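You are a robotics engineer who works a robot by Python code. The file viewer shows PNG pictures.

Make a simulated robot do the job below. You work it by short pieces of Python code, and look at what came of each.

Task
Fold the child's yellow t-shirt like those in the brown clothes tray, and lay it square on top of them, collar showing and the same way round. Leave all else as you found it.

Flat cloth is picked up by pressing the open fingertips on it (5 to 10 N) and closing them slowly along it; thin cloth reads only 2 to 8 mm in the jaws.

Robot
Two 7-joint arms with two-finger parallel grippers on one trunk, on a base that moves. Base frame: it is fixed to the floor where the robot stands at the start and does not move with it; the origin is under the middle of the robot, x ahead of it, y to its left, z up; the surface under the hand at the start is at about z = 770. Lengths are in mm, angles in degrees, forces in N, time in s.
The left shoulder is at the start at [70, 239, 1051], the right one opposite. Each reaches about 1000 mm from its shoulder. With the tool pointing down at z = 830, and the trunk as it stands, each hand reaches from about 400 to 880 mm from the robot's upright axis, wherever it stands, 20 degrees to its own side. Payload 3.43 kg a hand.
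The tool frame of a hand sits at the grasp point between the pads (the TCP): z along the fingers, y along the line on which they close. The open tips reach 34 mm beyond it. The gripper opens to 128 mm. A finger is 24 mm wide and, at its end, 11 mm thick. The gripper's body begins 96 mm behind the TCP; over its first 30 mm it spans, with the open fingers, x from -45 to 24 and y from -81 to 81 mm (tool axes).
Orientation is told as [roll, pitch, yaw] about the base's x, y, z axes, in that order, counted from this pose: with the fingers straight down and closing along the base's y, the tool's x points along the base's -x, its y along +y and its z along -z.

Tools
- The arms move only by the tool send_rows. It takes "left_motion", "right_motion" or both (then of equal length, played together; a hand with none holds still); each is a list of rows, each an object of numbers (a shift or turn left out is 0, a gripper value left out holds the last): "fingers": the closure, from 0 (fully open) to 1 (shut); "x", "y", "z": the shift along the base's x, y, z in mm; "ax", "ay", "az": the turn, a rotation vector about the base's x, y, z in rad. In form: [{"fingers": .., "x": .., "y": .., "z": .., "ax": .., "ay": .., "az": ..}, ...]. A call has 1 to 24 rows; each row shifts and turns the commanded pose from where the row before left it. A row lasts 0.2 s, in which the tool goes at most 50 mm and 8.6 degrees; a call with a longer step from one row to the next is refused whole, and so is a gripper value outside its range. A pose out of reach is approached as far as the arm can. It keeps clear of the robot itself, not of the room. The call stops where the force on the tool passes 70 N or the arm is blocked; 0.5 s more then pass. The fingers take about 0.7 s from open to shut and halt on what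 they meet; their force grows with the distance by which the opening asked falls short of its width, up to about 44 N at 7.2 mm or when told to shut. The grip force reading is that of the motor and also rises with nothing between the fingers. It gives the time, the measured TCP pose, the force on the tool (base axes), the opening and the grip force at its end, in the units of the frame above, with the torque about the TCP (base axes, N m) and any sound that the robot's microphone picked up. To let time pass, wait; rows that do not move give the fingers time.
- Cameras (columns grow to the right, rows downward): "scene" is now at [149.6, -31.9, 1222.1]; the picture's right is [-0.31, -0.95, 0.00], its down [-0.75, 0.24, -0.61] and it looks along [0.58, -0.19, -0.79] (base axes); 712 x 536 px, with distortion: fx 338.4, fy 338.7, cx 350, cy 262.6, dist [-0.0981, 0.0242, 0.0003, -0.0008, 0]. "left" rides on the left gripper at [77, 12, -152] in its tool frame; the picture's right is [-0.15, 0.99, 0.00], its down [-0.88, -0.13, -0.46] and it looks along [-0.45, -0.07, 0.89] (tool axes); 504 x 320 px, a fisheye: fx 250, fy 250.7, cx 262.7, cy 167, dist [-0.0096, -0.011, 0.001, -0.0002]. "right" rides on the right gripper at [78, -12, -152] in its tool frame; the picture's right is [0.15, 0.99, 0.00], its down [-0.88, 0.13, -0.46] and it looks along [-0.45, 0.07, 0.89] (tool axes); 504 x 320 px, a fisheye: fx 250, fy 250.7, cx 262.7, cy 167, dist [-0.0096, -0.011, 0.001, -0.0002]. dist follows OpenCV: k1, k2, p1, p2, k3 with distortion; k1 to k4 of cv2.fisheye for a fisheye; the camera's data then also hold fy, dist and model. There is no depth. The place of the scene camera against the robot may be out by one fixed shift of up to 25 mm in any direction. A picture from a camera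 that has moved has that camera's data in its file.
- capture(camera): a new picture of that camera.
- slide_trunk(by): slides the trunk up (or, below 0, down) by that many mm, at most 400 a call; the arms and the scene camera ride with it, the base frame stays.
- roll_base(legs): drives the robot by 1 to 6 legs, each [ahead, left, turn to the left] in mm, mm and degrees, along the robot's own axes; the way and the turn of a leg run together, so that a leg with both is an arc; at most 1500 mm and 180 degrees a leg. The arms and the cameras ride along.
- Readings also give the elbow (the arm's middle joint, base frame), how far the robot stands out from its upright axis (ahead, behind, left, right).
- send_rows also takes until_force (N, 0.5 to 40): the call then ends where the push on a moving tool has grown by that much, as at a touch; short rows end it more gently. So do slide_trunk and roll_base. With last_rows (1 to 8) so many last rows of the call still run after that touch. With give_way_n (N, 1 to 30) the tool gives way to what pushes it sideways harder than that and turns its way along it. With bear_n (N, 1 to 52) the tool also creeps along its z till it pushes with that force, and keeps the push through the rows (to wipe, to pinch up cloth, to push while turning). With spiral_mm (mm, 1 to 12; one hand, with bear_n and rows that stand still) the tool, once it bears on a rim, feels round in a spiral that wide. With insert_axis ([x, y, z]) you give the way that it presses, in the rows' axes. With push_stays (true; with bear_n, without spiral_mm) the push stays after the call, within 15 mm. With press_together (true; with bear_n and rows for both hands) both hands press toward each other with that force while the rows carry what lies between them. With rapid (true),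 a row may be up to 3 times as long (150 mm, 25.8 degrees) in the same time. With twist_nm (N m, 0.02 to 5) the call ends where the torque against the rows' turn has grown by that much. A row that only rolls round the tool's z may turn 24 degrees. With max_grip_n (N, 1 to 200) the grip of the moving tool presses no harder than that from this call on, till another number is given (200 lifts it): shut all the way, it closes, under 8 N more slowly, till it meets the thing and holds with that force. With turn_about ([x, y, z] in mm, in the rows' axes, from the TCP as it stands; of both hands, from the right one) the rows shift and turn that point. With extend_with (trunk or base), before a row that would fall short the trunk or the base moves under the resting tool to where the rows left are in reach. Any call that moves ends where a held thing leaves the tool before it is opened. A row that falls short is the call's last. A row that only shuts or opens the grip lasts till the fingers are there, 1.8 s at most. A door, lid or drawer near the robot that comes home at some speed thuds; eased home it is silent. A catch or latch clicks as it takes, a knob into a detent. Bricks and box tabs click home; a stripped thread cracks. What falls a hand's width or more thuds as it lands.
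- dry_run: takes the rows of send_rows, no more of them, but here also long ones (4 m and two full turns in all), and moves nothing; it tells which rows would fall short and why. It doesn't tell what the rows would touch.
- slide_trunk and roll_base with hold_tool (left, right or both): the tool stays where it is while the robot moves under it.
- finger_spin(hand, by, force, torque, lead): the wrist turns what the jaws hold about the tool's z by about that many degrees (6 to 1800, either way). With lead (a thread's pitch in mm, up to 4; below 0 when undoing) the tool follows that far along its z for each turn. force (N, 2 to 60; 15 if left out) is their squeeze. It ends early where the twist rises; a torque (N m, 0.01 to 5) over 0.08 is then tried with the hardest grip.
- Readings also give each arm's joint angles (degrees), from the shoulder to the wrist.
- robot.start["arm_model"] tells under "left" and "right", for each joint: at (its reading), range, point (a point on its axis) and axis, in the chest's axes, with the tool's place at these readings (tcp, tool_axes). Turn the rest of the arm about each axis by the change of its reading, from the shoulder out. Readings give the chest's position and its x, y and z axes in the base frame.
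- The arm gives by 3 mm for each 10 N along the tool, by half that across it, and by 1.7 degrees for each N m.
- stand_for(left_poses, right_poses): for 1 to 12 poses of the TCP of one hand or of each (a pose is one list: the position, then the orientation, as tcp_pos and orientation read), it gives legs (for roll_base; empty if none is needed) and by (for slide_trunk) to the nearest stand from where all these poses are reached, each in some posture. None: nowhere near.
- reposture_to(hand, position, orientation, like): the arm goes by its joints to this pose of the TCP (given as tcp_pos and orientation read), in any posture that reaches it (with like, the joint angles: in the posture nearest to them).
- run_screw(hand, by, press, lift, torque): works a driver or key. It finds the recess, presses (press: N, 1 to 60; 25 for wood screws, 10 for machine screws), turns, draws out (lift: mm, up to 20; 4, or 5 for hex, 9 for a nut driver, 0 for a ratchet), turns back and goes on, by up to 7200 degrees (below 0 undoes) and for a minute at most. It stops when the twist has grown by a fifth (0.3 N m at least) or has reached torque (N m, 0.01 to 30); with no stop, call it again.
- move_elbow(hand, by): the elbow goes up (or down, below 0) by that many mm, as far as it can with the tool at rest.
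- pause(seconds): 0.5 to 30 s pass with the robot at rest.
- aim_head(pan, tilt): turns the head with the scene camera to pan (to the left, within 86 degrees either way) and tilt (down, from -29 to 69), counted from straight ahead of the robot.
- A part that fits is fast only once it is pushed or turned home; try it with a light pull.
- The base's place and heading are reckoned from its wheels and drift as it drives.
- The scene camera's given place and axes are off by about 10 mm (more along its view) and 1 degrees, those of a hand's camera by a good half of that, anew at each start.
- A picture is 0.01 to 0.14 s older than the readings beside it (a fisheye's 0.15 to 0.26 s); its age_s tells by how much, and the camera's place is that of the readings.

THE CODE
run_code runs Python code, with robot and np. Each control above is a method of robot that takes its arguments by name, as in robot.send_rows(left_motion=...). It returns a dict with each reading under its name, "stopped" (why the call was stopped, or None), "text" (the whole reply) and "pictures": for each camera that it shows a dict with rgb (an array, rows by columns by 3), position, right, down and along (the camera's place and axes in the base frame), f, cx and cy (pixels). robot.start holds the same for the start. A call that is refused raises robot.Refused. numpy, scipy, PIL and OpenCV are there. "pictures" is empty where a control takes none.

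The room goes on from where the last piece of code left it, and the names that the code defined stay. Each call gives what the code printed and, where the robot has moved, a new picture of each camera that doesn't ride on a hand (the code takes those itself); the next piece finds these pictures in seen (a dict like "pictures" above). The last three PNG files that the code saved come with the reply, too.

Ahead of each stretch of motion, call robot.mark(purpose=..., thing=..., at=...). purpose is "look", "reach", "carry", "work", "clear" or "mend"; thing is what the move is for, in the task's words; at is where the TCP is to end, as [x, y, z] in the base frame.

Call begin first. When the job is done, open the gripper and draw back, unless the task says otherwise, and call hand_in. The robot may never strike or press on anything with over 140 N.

Request:
begin()

```text
The code runs in /workdir/runs/start0.
time: 0.0
left_tcp_pos: [547.3, 109.9, 907.4]
left_orientation: [0.0, 0.0, 0.0]
left_ft_force: [0.0, 0.0, 0.0]
left_moment: [0.0, 0.0, 0.0]
left_finger_gap: 127.9
left_grip_force: 0.2
left_joint angles: [97.7, 31.2, -85.1, 109.7, 99.1, -96.0, 79.3]
left_elbow: [450.0, 433.0, 1105.0]
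right_tcp_pos: [422.3, -308.4, 958.8]
right_orientation: [-0.1, 0.1, -0.1]
right_ft_force: [0.0, 0.0, 0.0]
right_moment: [0.0, 0.0, 0.0]
right_finger_gap: 127.9
right_grip_force: 0.0
right_joint angles: [113.6, 63.2, -91.0, 131.4, -68.8, 98.0, -110.4]
right_elbow: [274.0, -607.0, 1139.0]
trunk travel left (down, up): [-531.0, 409.0]
robot x, y, heading: [-2.8, -0.0, 0.4]
stands out: [590.0, 300.0, 500.0, 680.0]
chest position: [4.0, -0.9, 1050.3]
chest axes: [[1.0, 0.0, -0.0037], [0.0, 1.0, 0.0008], [0.0037, -0.0008, 1.0]]
head pan, tilt: [-18.0, 51.9]
at 0 s; pictures: scene
```

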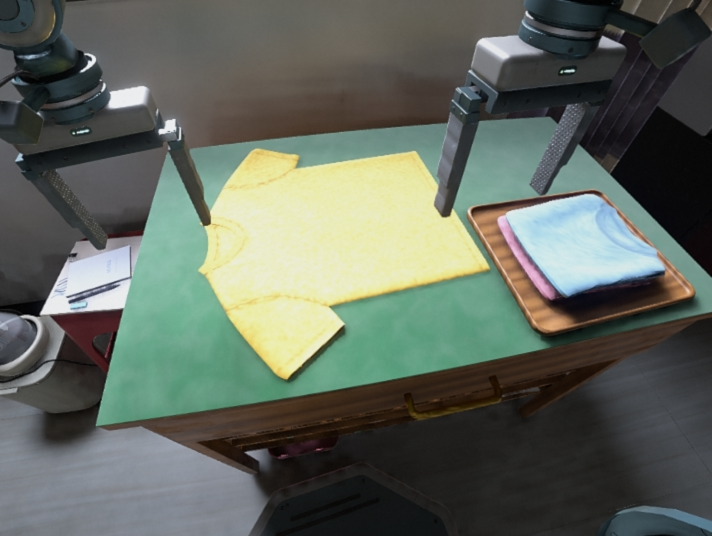

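```python
from PIL import Image
import cv2, json
print(robot.start.keys())
for k,v in robot.start.items():
    if k not in('pictures','text'): print(k, v)
def save(p,name,scale=2,crop=None):
    im=Image.fromarray(p['rgb'])
    if crop: im=im.crop(crop)
    im=im.resize((int(im.width*scale),int(im.height*scale)),Image.LANCZOS); im.save(name)
P={}
for c in ['scene','left','right']:
    r=robot.capture(camera=c)
    P[c]=r['pictures'][c]
    print(c,{k:v for k,v in P[c].items() if k!='rgb'})
    save(P[c],c+'0.png',2.2)
```

```text
dict_keys(['stopped', 'text', 'time', 'left_tcp_pos', 'left_orientation', 'left_ft_force', 'left_moment', 'left_finger_gap', 'left_grip_force', 'left_joint angles', 'left_elbow', 'right_tcp_pos', 'right_orientation', 'right_ft_force', 'right_moment', 'right_finger_gap', 'right_grip_force', 'right_joint angles', 'right_elbow', 'trunk travel left (down, up)', 'robot x, y, heading', 'stands out', 'chest position', 'chest axes', 'head pan, tilt', 'pictures', 'arm_model'])
stopped None
time 0.0
left_tcp_pos [547.3, 109.9, 907.4]
left_orientation [0.0, 0.0, 0.0]
left_ft_force [0.0, 0.0, 0.0]
left_moment [0.0, 0.0, 0.0]
left_finger_gap 127.9
left_grip_force 0.2
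left_joint angles [97.7, 31.2, -85.1, 109.7, 99.1, -96.0, 79.3]
left_elbow [450.0, 433.0, 1105.0]
right_tcp_pos [422.3, -308.4, 958.8]
right_orientation [-0.1, 0.1, -0.1]
right_ft_force [0.0, 0.0, 0.0]
right_moment [0.0, 0.0, 0.0]
right_finger_gap 127.9
right_grip_force 0.0
right_joint angles [113.6, 63.2, -91.0, 131.4, -68.8, 98.0, -110.4]
right_elbow [274.0, -607.0, 1139.0]
trunk travel left (down, up) [-531.0, 409.0]
robot x, y, heading [-2.8, -0.0, 0.4]
stands out [590.0, 300.0, 500.0, 680.0]
chest position [4.0, -0.9, 1050.3]
chest axes [[1.0, 0.0, -0.0037], [0.0, 1.0, 0.0008], [0.0037, -0.0008, 1.0]]
head pan, tilt [-18.0, 51.9]
arm_model {'left': {'at': [97.67, 31.16, -85.06, 109.71, 99.05, -96.04, 79.34], 'range': [[-66.0, 170.0], [-23.0, 147.0], [-147.0, 147.0], [2.0, 144.0], [-164.0, 164.0], [-115.0, 115.0], [-172.0, 172.0]], 'point': [[66.1, 164.2, 0.5], [66.1, 240.3, 0.4], [175.0, 306.8, 15.4], [445.5, 434.2, 55.6], [496.8, 335.5, 72.6], [538.8, 111.9, 97.4], [539.2, 111.8, 42.4]], 'axis': [[0.0, -1.0, 0.0008], [-0.1372, 0.0008, 0.9905], [-0.8476, -0.5175, -0.117], [0.1809, -0.0746, -0.9807], [-0.1836, 0.977, -0.1082], [-0.9826, -0.1854, -0.0067], [-0.0071, 0.0016, 1.0]], 'slides': [False, False, False, False, False, False, False], 'tcp': [540.5, 111.5, -138.6], 'tool_axes': [[-1.0, -0.0005, -0.0071], [-0.0005, 1.0, -0.0016], [0.0071, -0.0016, -1.0]]}, 'right': {'at': [113.6, 63.24, -90.99, 131.37, -68.78, 97.96, -110.41], 'range': [[-66.0, 170.0], [-23.0, 147.0], [-147.0, 147.0], [2.0, 144.0], [-164.0, 164.0], [-115.0, 115.0], [-172.0, 172.0]], 'point': [[66.1, -162.4, 0.7], [66.1, -238.5, 0.8], [119.0, -353.3, 24.3], [269.4, -606.3, 90.3], [334.5, -518.5, 117.0], [413.7, -306.1, 148.5], [414.0, -306.2, 93.5]], 'axis': [[0.0, -1.0, 0.0008], [0.4038, -0.0008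, -0.9148], [0.4119, -0.8927, 0.1826], [-0.3896, 0.0086, 0.9209], [0.346, 0.9281, 0.1377], [-0.9367, 0.3501, -0.0065], [0.0058, -0.003, -1.0]], 'slides': [False, False, False, False, False, False, False], 'tcp': [415.1, -306.8, -87.5], 'tool_axes': [[-1.0, 0.0015, -0.0058], [0.0015, 1.0, -0.003], [0.0058, -0.003, -1.0]]}}
scene {'position': array([ 149.6,  -31.9, 1222.1]), 'right': array([-3.095e-01, -9.509e-01,  4.000e-04]), 'down': array([-0.7508,  0.2442, -0.6138]), 'along': array([ 0.5835, -0.1902, -0.7895]), 'f': 338.4, 'cx': 350.0, 'cy': 262.6, 'fy': 338.7, 'dist': array([-0.0981,  0.0242,  0.0003, -0.0008,  0.    ]), 'model': 'radial', 'age_s': 0.03}
left {'position': array([ 471.2,  121.8, 1059.1]), 'right': array([1.460e-01, 9.893e-01, 6.000e-04]), 'down': array([ 0.8802, -0.1302,  0.4564]), 'along': array([ 0.4516, -0.0661, -0.8898]), 'f': 250.0, 'cx': 262.7, 'cy': 167.0, 'fy': 250.7, 'dist': array([-0.0096, -0.011 ,  0.001 , -0.0002]), 'model': 'fisheye', 'age_s': 0.208}
right {'position': array([ 346.6, -319.4, 1111.1]), 'right': array([-1.447e-01,  9.894e-01, -8.000e-04]), 'down': array([0.8809, 0.1292, 0.4554]), 'along': array([ 0.4506,  0.0652, -0.8903]), 'f': 250.0, 'cx': 262.7, 'cy': 167.0, 'fy': 250.7, 'dist': array([-0.0096, -0.011 ,  0.001 , -0.0002]), 'model': 'fisheye', 'age_s': 0.191}
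at 0 s; pictures: scene0.png, left0.png, right0.png
```

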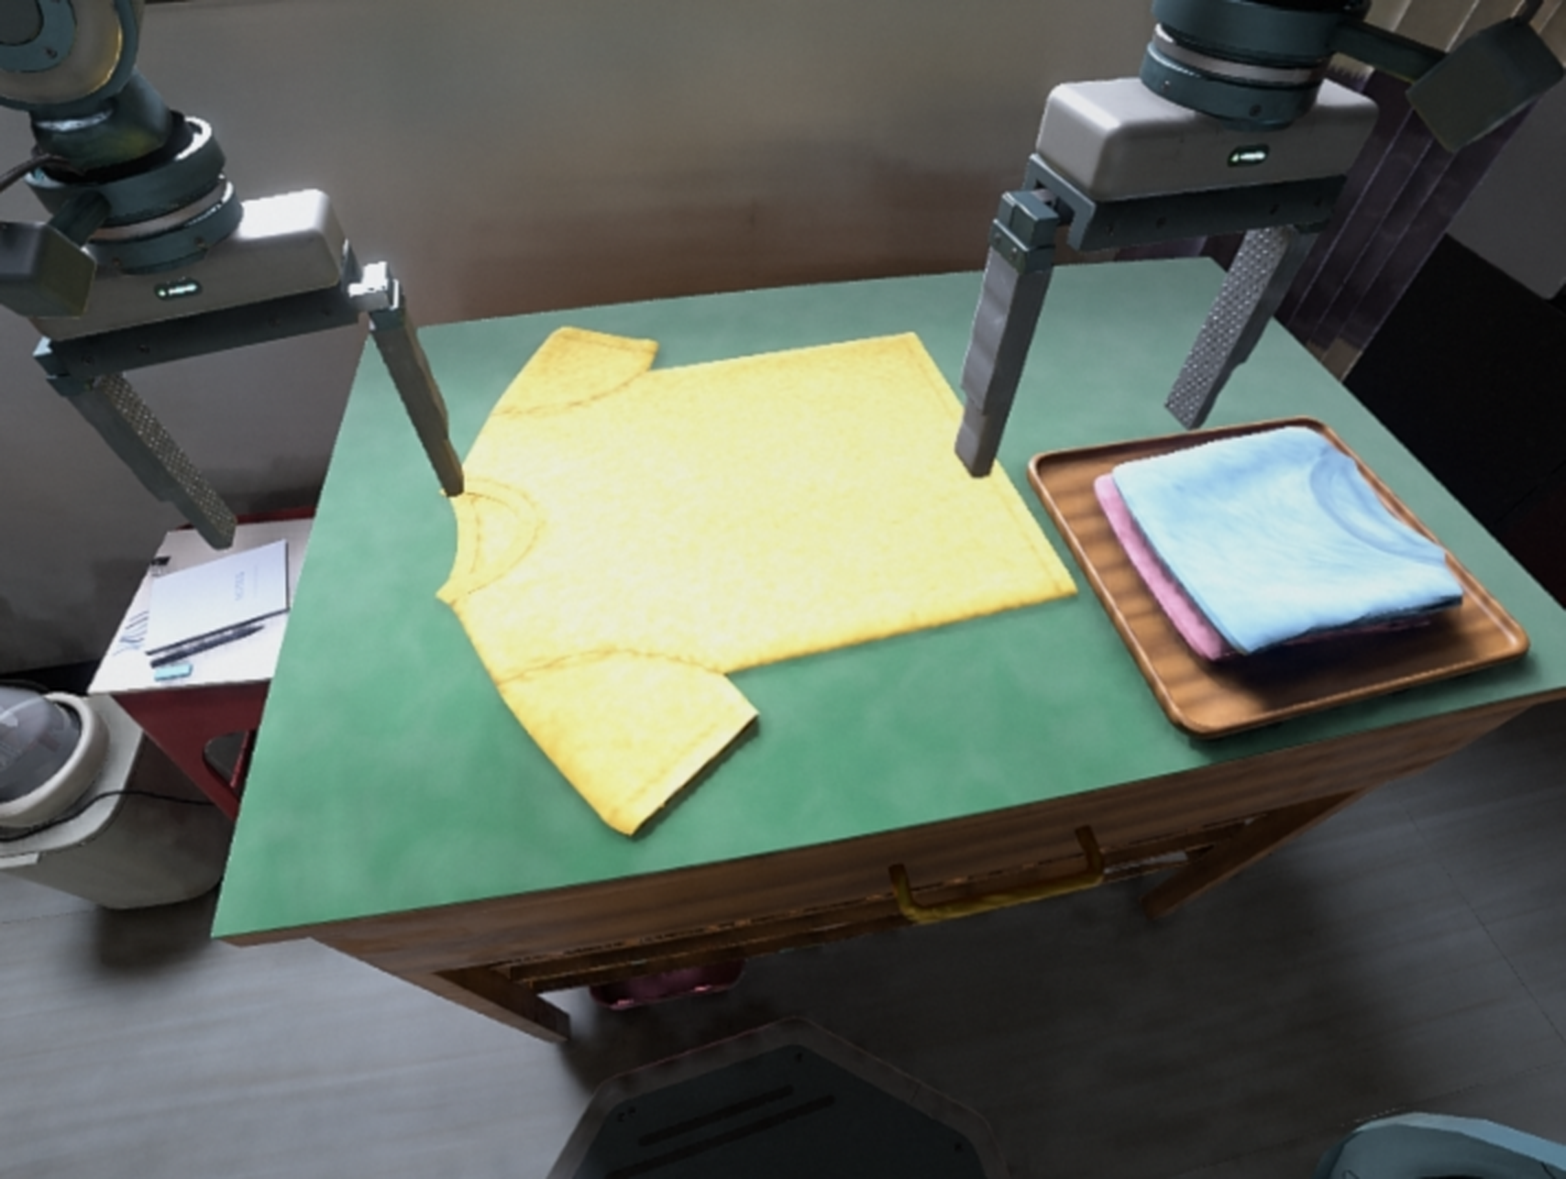

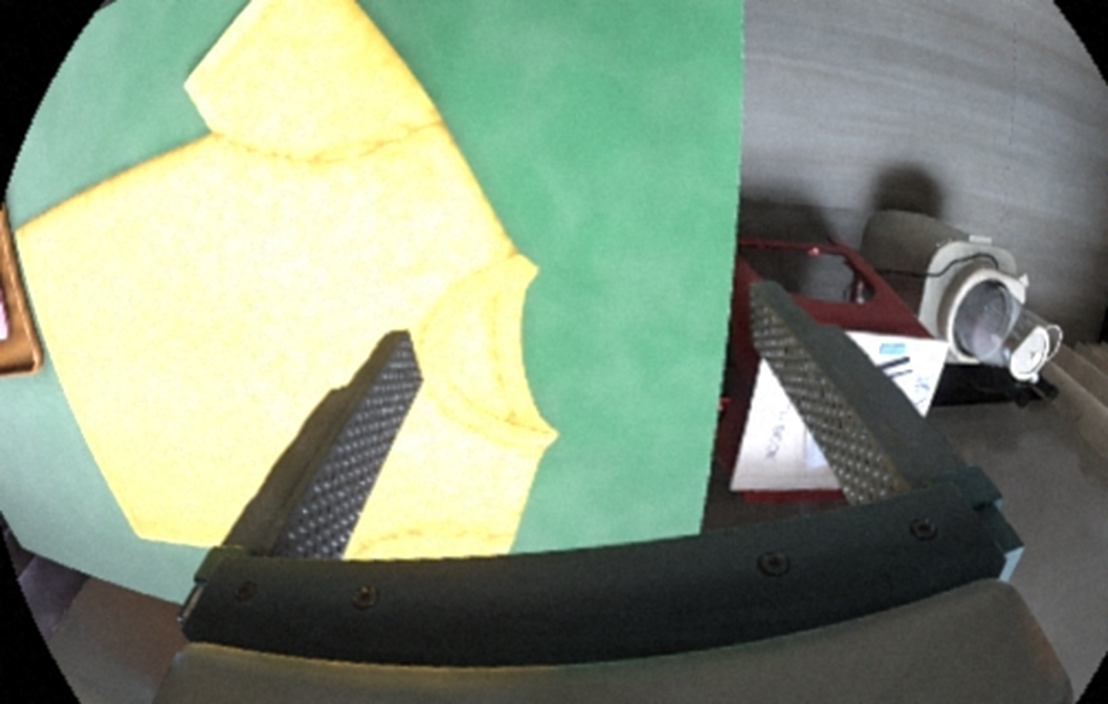

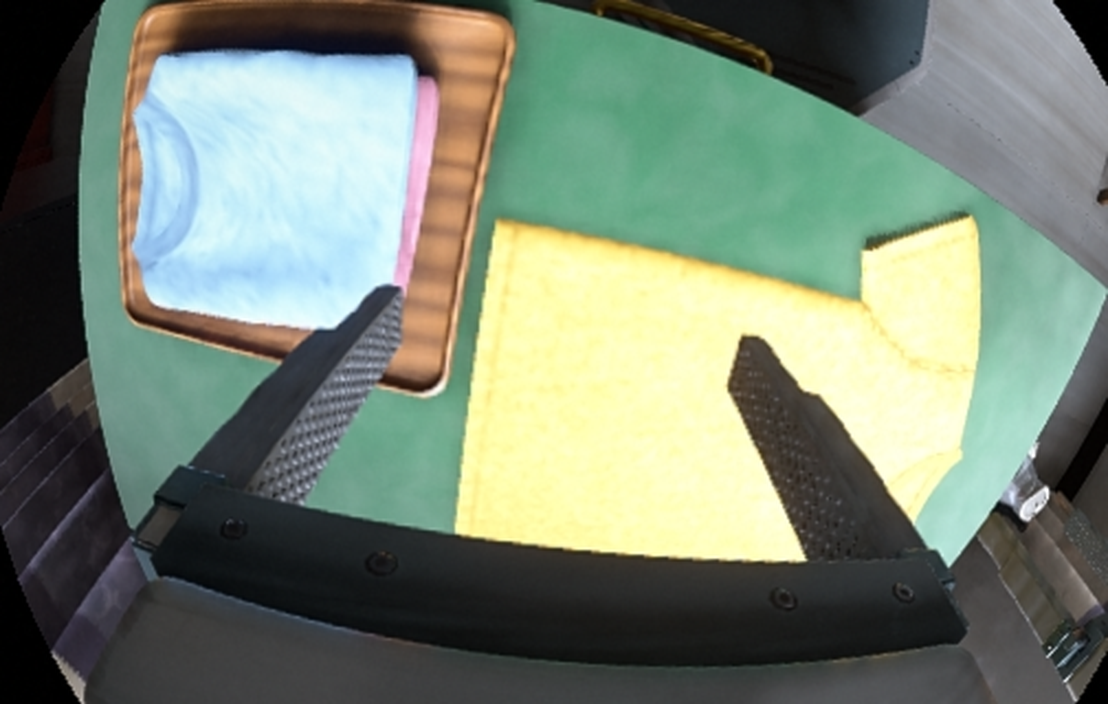

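```python
def proj(p,X):
    X=np.asarray(X,float); d=X-p['position']
    x=d@p['right']; y=d@p['down']; z=d@p['along']
    k=p['dist']
    if p['model']=='fisheye':
        r=np.hypot(x,y); th=np.arctan2(r,z); t2=th*th
        td=th*(1+k[0]*t2+k[1]*t2**2+k[2]*t2**3+k[3]*t2**4)
        s=td/np.maximum(r,1e-9); u=x*s; v=y*s
    else:
        a=x/z;b=y/z;r2=a*a+b*b
        s=1+k[0]*r2+k[1]*r2**2+k[4]*r2**3
        u=a*s+2*k[2]*a*b+k[3]*(r2+2*a*a); v=b*s+k[2]*(r2+2*b*b)+2*k[3]*a*b
    return np.stack([p['f']*u+p['cx'],p['fy']*v+p['cy']],-1)
def ray(p,uv):
    K=np.array([[p['f'],0,p['cx']],[0,p['fy'],p['cy']],[0,0,1.]])
    pts=np.array(uv,float).reshape(-1,1,2)
    if p['model']=='fisheye': n=cv2.fisheye.undistortPoints(pts,K,np.array(p['dist'],float))
    else: n=cv2.undistortPointsIter(pts,K,np.array(p['dist'],float),None,None,(3,100,1e-9)) if hasattr(cv2,'undistortPointsIter') else cv2.undistortPoints(pts,K,np.array(p['dist'],float))
    n=n.reshape(-1,2)
    d=n[:,:1]*p['right']+n[:,1:]*p['down']+p['along']
    return d/np.linalg.norm(d,axis=1,keepdims=True)
def hit(p,uv,z=770):
    d=ray(p,uv); t=(z-p['position'][2])/d[:,2]
    return p['position']+d*t[:,None]
def tri(ps,uvs):
    A=np.zeros((3,3));b=np.zeros(3);L=[]
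    for p,uv in zip(ps,uvs):
        d=ray(p,uv)[0];M=np.eye(3)-np.outer(d,d);A+=M;b+=M@p['position'];L.append((M,p['position']))
    X=np.linalg.solve(A,b)
    return X,[float(np.linalg.norm(M@(X-o))) for M,o in L]
def ortho(p,name=None,z=770,xr=(230,880),yr=(-720,250),s=1.5,grid=50,gam=1.0):
    xs=np.arange(xr[1],xr[0],-1/s); ys=np.arange(yr[1],yr[0],-1/s)
    Y,X=np.meshgrid(ys,xs)
    uv=proj(p,np.stack([X,Y,np.full_like(X,z)],-1)).astype(np.float32)
    im=cv2.remap(p['rgb'],uv[...,0],uv[...,1],cv2.INTER_CUBIC)
    if gam!=1: im=(255*(im/255.)**gam).astype(np.uint8)
    im=np.ascontiguousarray(im)
    if grid:
        ov=im.copy()
        for x in range(int(np.ceil(xr[0]/grid))*grid,xr[1],grid):
            r=int(round((xr[1]-x)*s)); cv2.line(ov,(0,r),(im.shape[1],r),(0,0,0),1)
        for y in range(int(np.ceil(yr[0]/grid))*grid,yr[1],grid):
            c=int(round((yr[1]-y)*s)); cv2.line(ov,(c,0),(c,im.shape[0]),(0,0,0),1)
        im=cv2.addWeighted(im,0.75,ov,0.25,0)
        for x in range(int(np.ceil(xr[0]/grid))*grid,xr[1],grid):
            r=int(round((xr[1]-x)*s)); cv2.putText(im,str(x),(2,r-2),0,0.45,(255,0,0),1)
        for y in range(int(np.ceil(yr[0]/grid))*grid,yr[1],grid):
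            c=int(round((yr[1]-y)*s)); cv2.putText(im,str(y),(c+2,12),0,0.45,(255,0,0),1)
    if name: Image.fromarray(im).save(name)
    return im
for c in P: ortho(P[c],'o_'+c+'.png')
```

```text
at 0 s; pictures: o_scene.png, o_left.png, o_right.png
```

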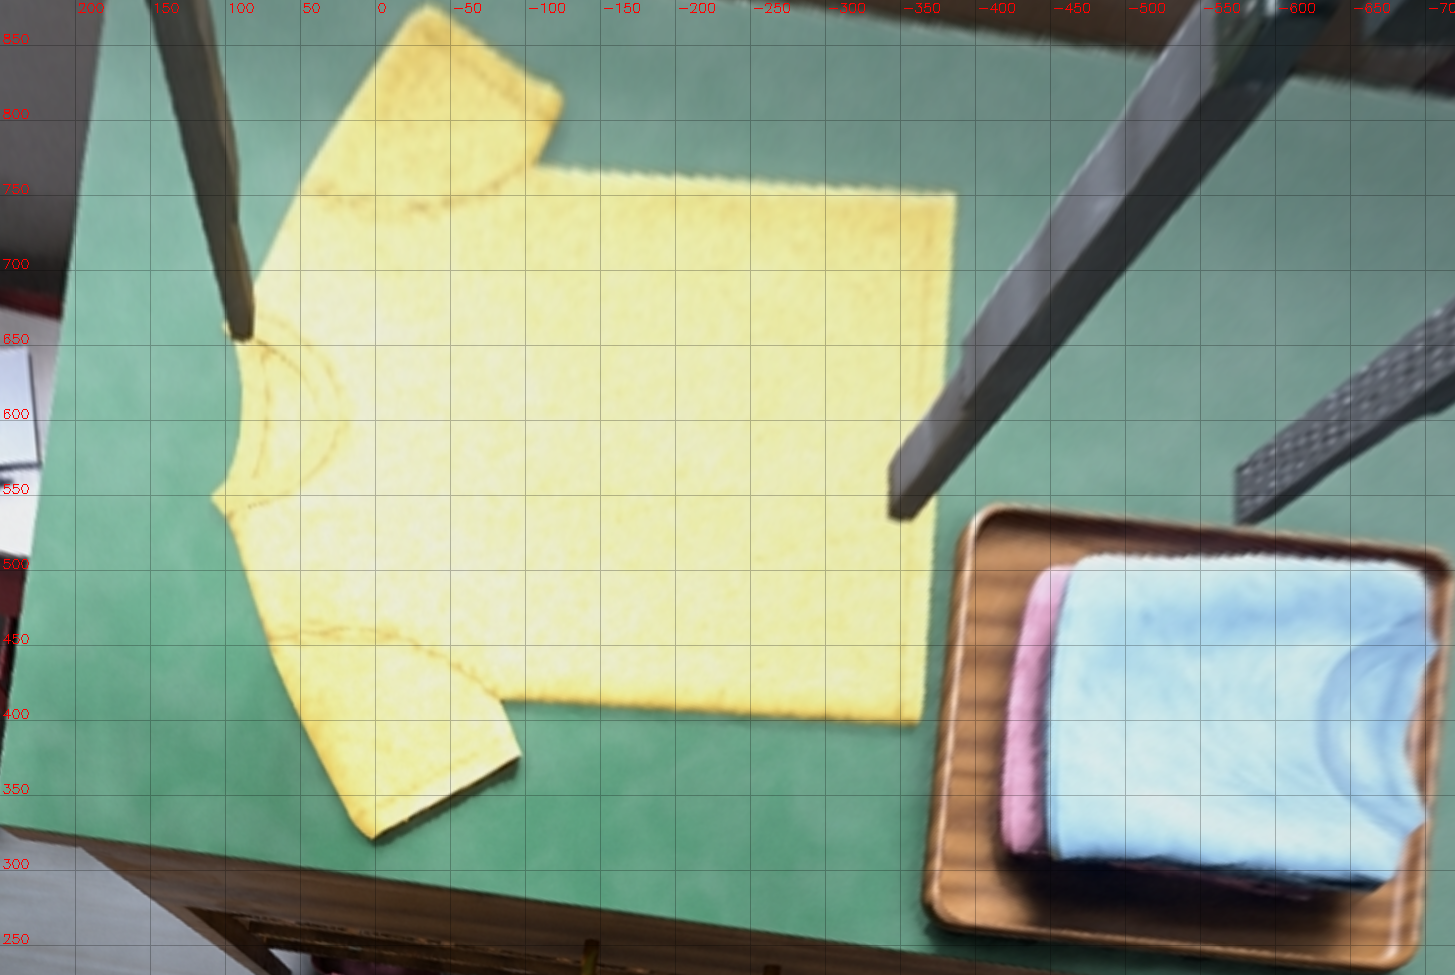

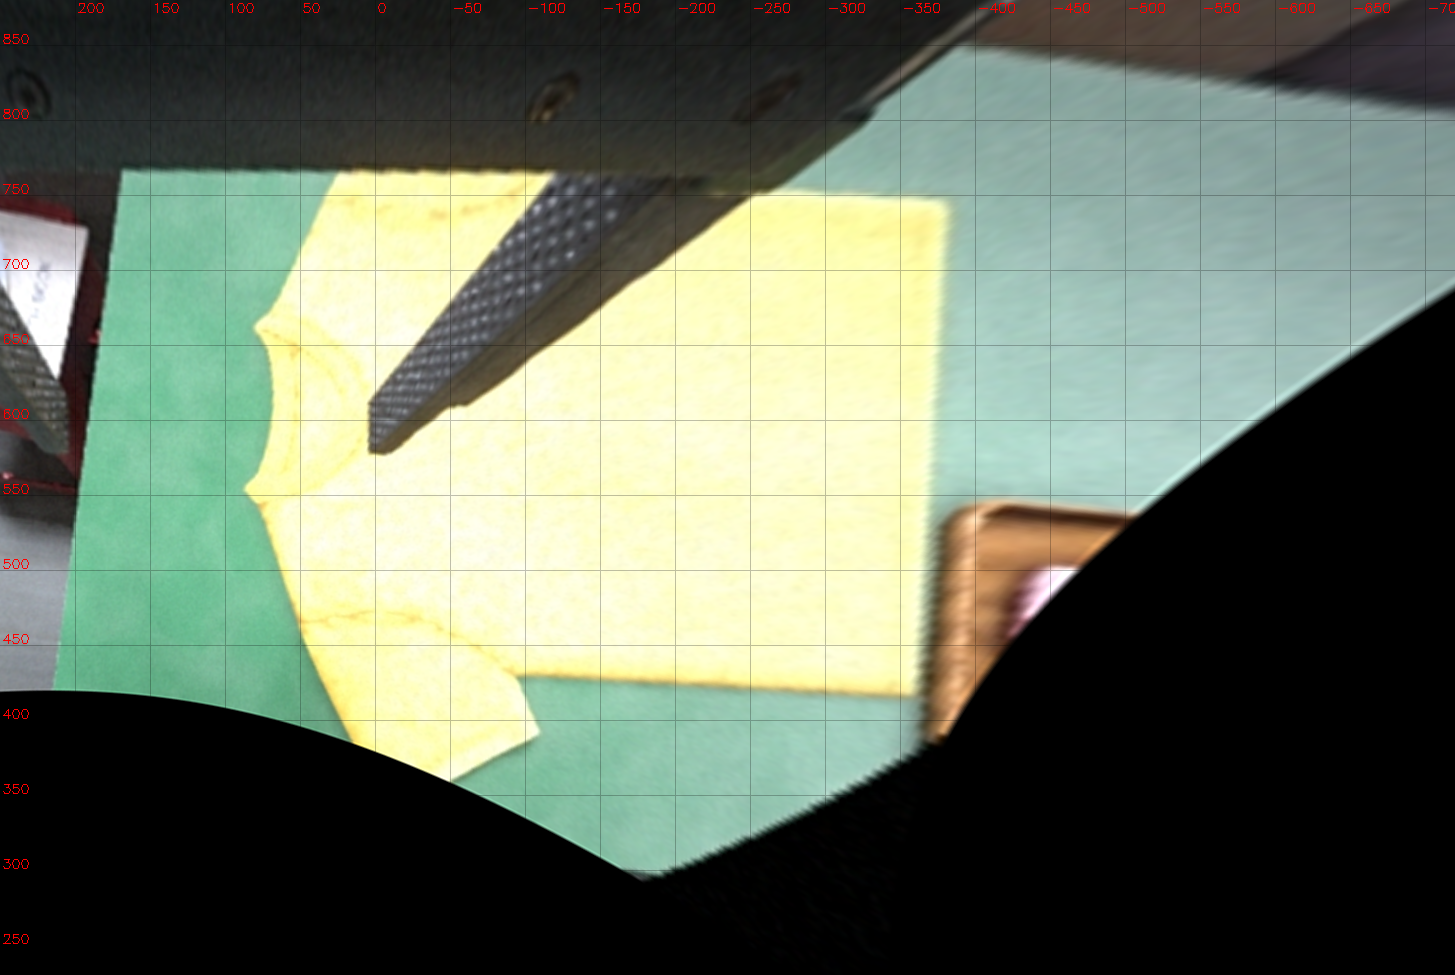

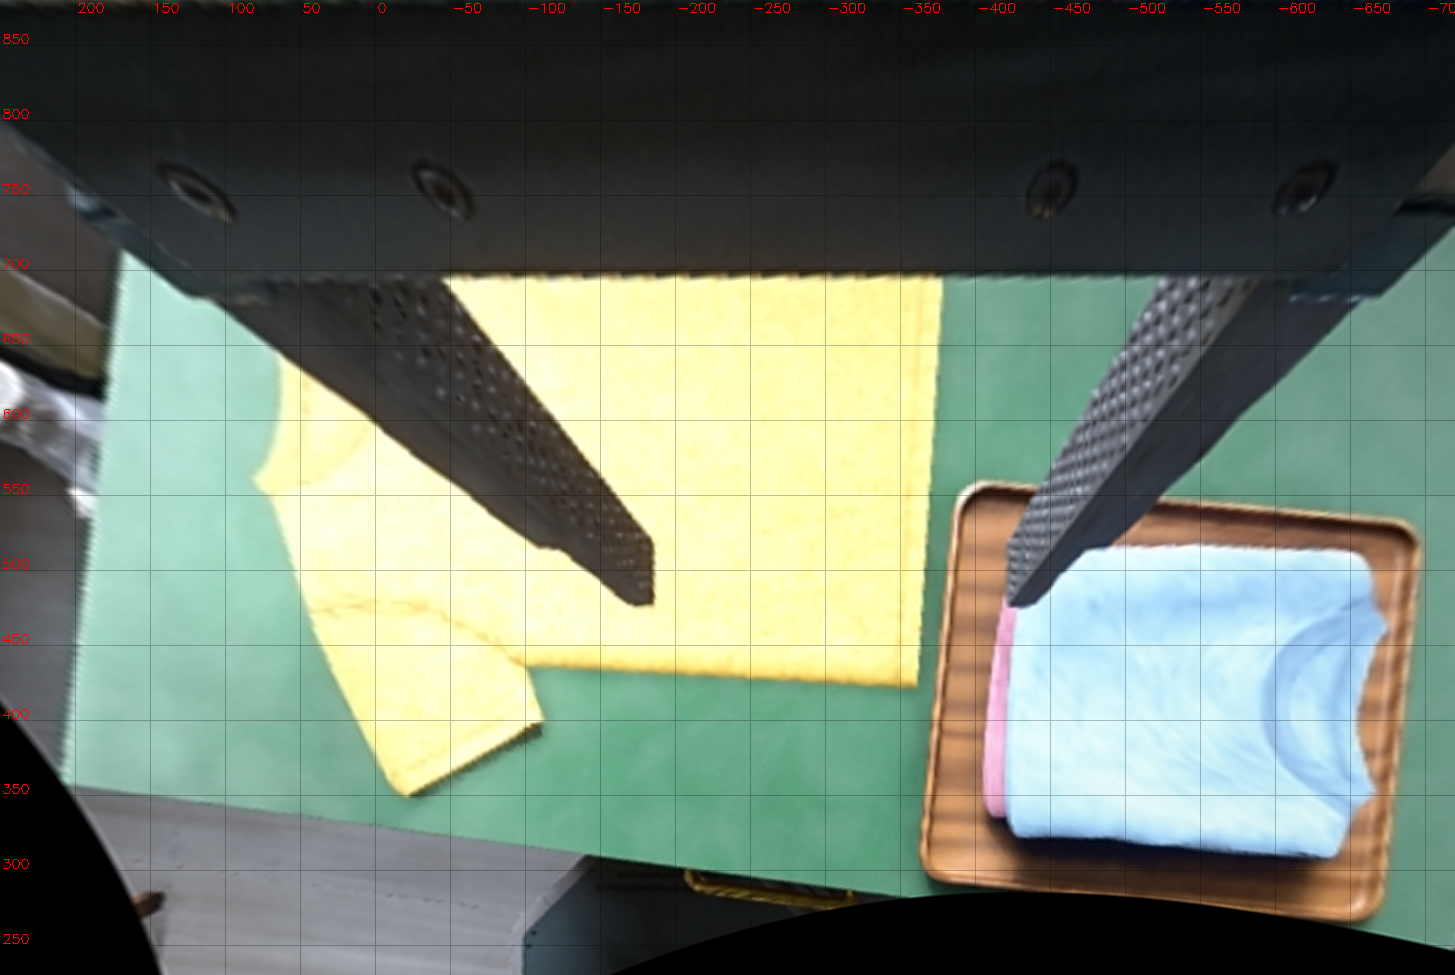

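```python
def gsave(p,name,scale,crop,gam=1):
    a=(255*(p['rgb']/255.)**gam).astype(np.uint8)
    save({'rgb':a},name,scale,crop)
gsave(P['scene'],'a.png',6,(460,175,712,345),0.7)
gsave(P['right'],'b.png',6,(45,0,245,190),1.3)
gsave(P['left'],'c.png',6,(120,60,300,240),3)
```

```text
at 0 s; pictures: a.png, b.png, c.png
```

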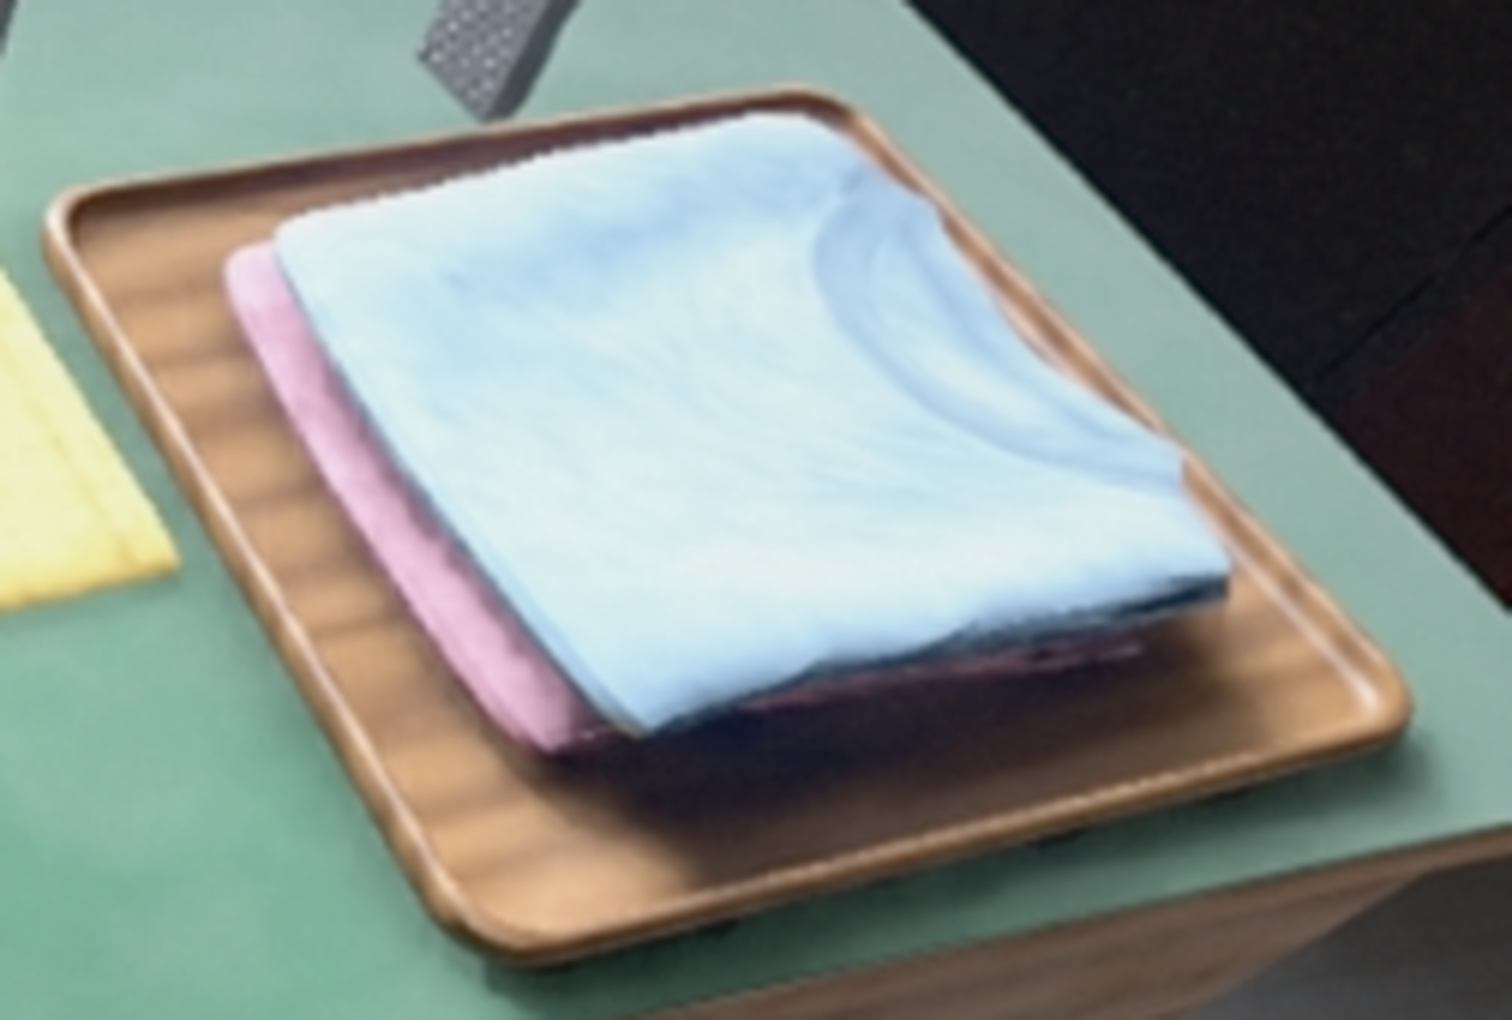

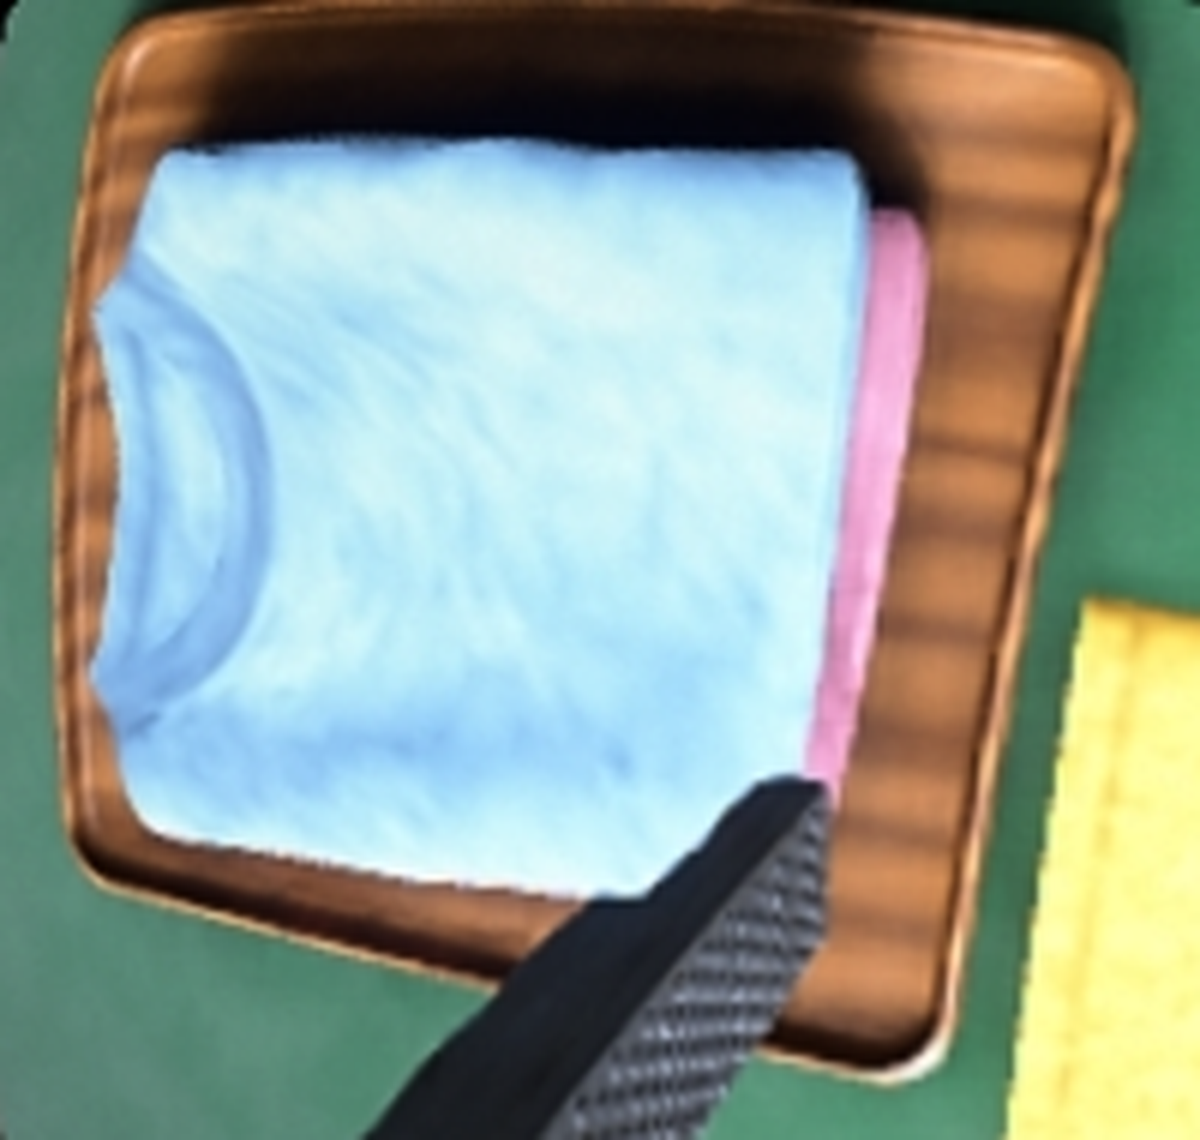

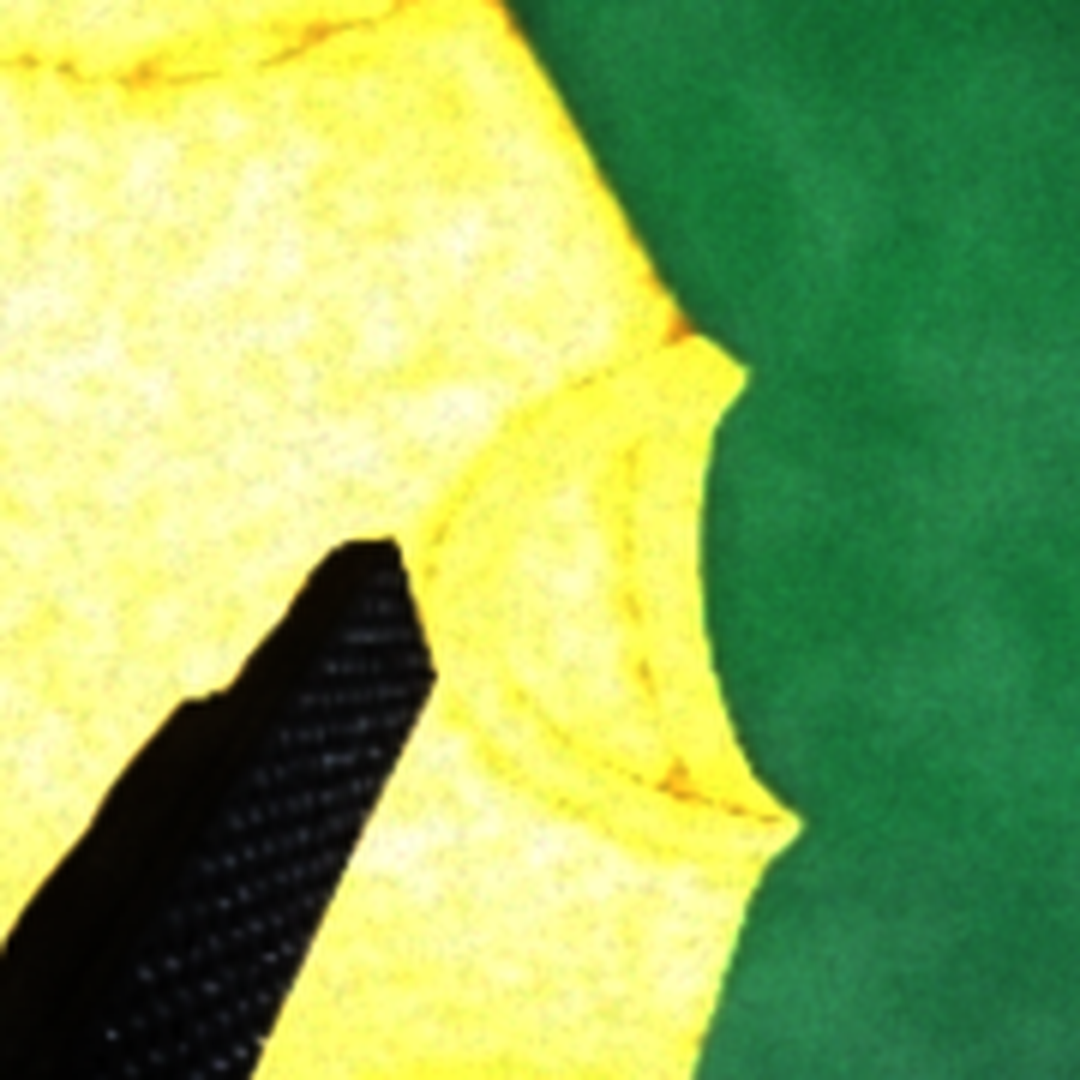

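```python
def avg(c,n=8):
    acc=0
    for i in range(n):
        p=robot.capture(camera=c)['pictures'][c]; acc=acc+p['rgb'].astype(float)
    q=dict(p); q['rgb']=(acc/n).round().astype(np.uint8); q['f32']=acc/n
    return q
A={c:avg(c,10) for c in ['scene','left','right']}
def chan(p,crop,scale,lo,hi,ch=2):
    a=p['f32'][crop[1]:crop[3],crop[0]:crop[2],ch]
    a=np.clip((a-lo)/(hi-lo),0,1)*255
    return cv2.resize(a.astype(np.uint8),None,fx=scale,fy=scale,interpolation=cv2.INTER_CUBIC)
Image.fromarray(chan(A['left'],(60,0,290,250),5,60,255)).save('a.png')
Image.fromarray(chan(A['scene'],(180,135,370,395),5,20,220)).save('b.png')
gsave(A['scene'],'c.png',8,(220,270,400,395),0.8)
```

```text
at 0 s; pictures: a.png, b.png, c.png
```

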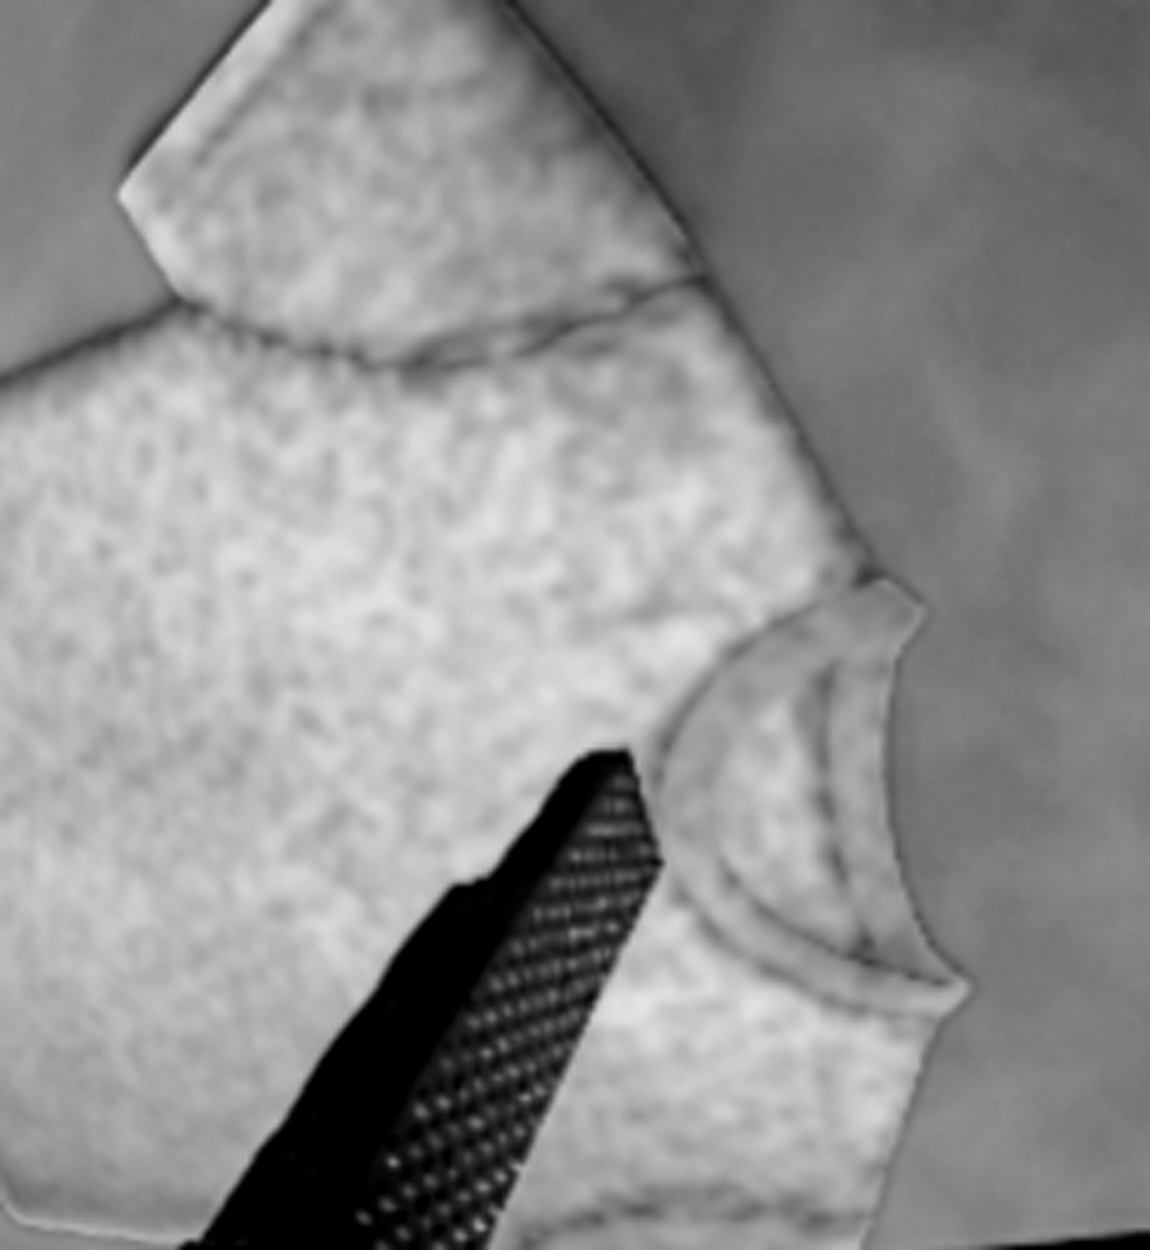

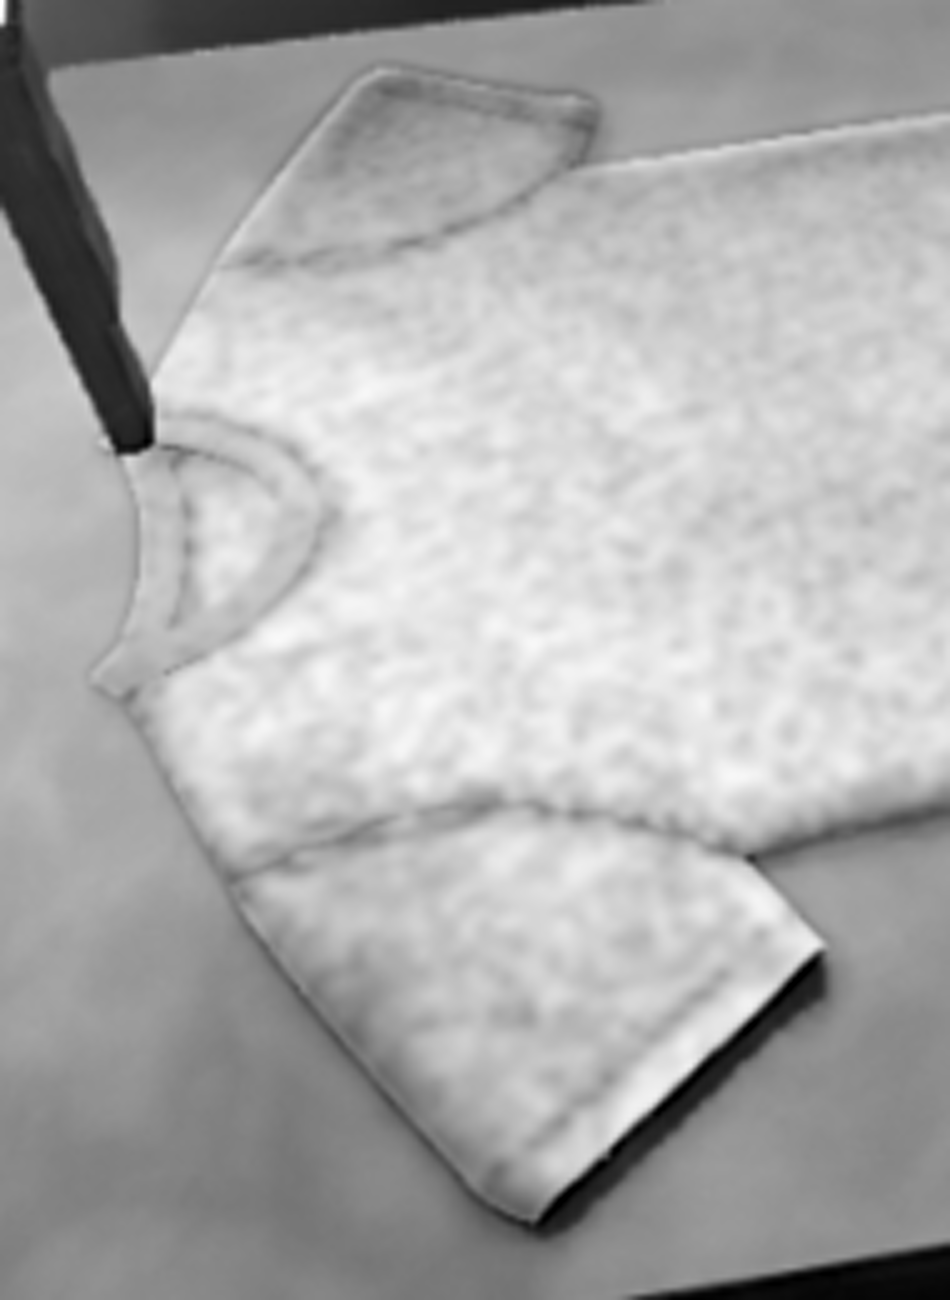

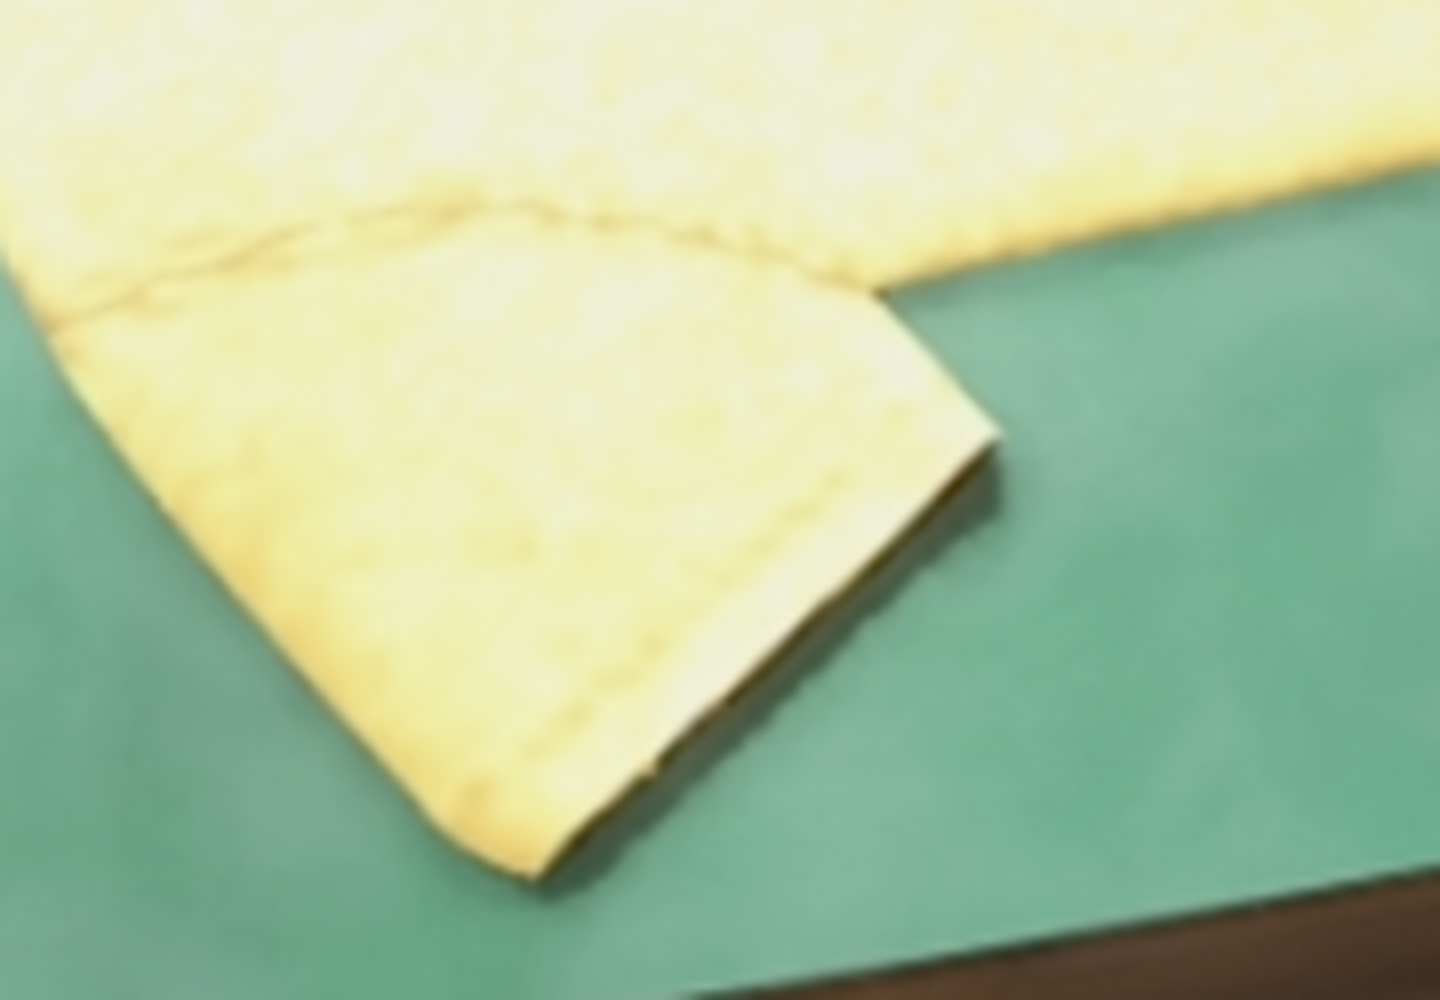

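```python
S=A['scene']
def tips(tcp,gap=127.9):
    out=[]
    for s in (1,-1):
        for dx in (-12,12):
            for dy in (0,11):
                out.append([tcp[0]+dx,tcp[1]+s*(gap/2+dy),tcp[2]-34])
    return np.array(out)
T=np.vstack([tips(robot.start['left_tcp_pos']),tips(robot.start['right_tcp_pos'])])
uv=proj(S,T)
tiles=[]
for i,c in enumerate([(100,238),(205,215),(445,205),(540,185)]):
    x0,y0=c[0]-30,c[1]-30
    a=cv2.resize((255*(S['rgb'][y0:y0+60,x0:x0+60]/255.)**0.7).astype(np.uint8),None,fx=10,fy=10,interpolation=cv2.INTER_CUBIC)
    for q in uv[4*i:4*i+4]:
        cv2.circle(a,(int((q[0]-x0+.5)*10),int((q[1]-y0+.5)*10)),4,(255,0,0),-1)
    tiles.append(a); print(x0,y0,uv[4*i:4*i+4].round(1).tolist())
Image.fromarray(np.vstack([np.hstack(tiles[:2]),np.hstack(tiles[2:])])).save('a.png')
```

```text
70 208 [[127.8, 244.8], [120.0, 246.7], [129.3, 233.0], [121.7, 234.8]]
175 185 [[217.2, 223.8], [224.7, 222.1], [216.1, 212.9], [223.4, 211.3]]
415 175 [[445.0, 211.5], [437.4, 213.3], [436.4, 199.4], [428.9, 201.1]]
510 155 [[526.3, 192.6], [532.6, 191.1], [516.0, 181.9], [522.3, 180.5]]
at 0 s; pictures: a.png
```

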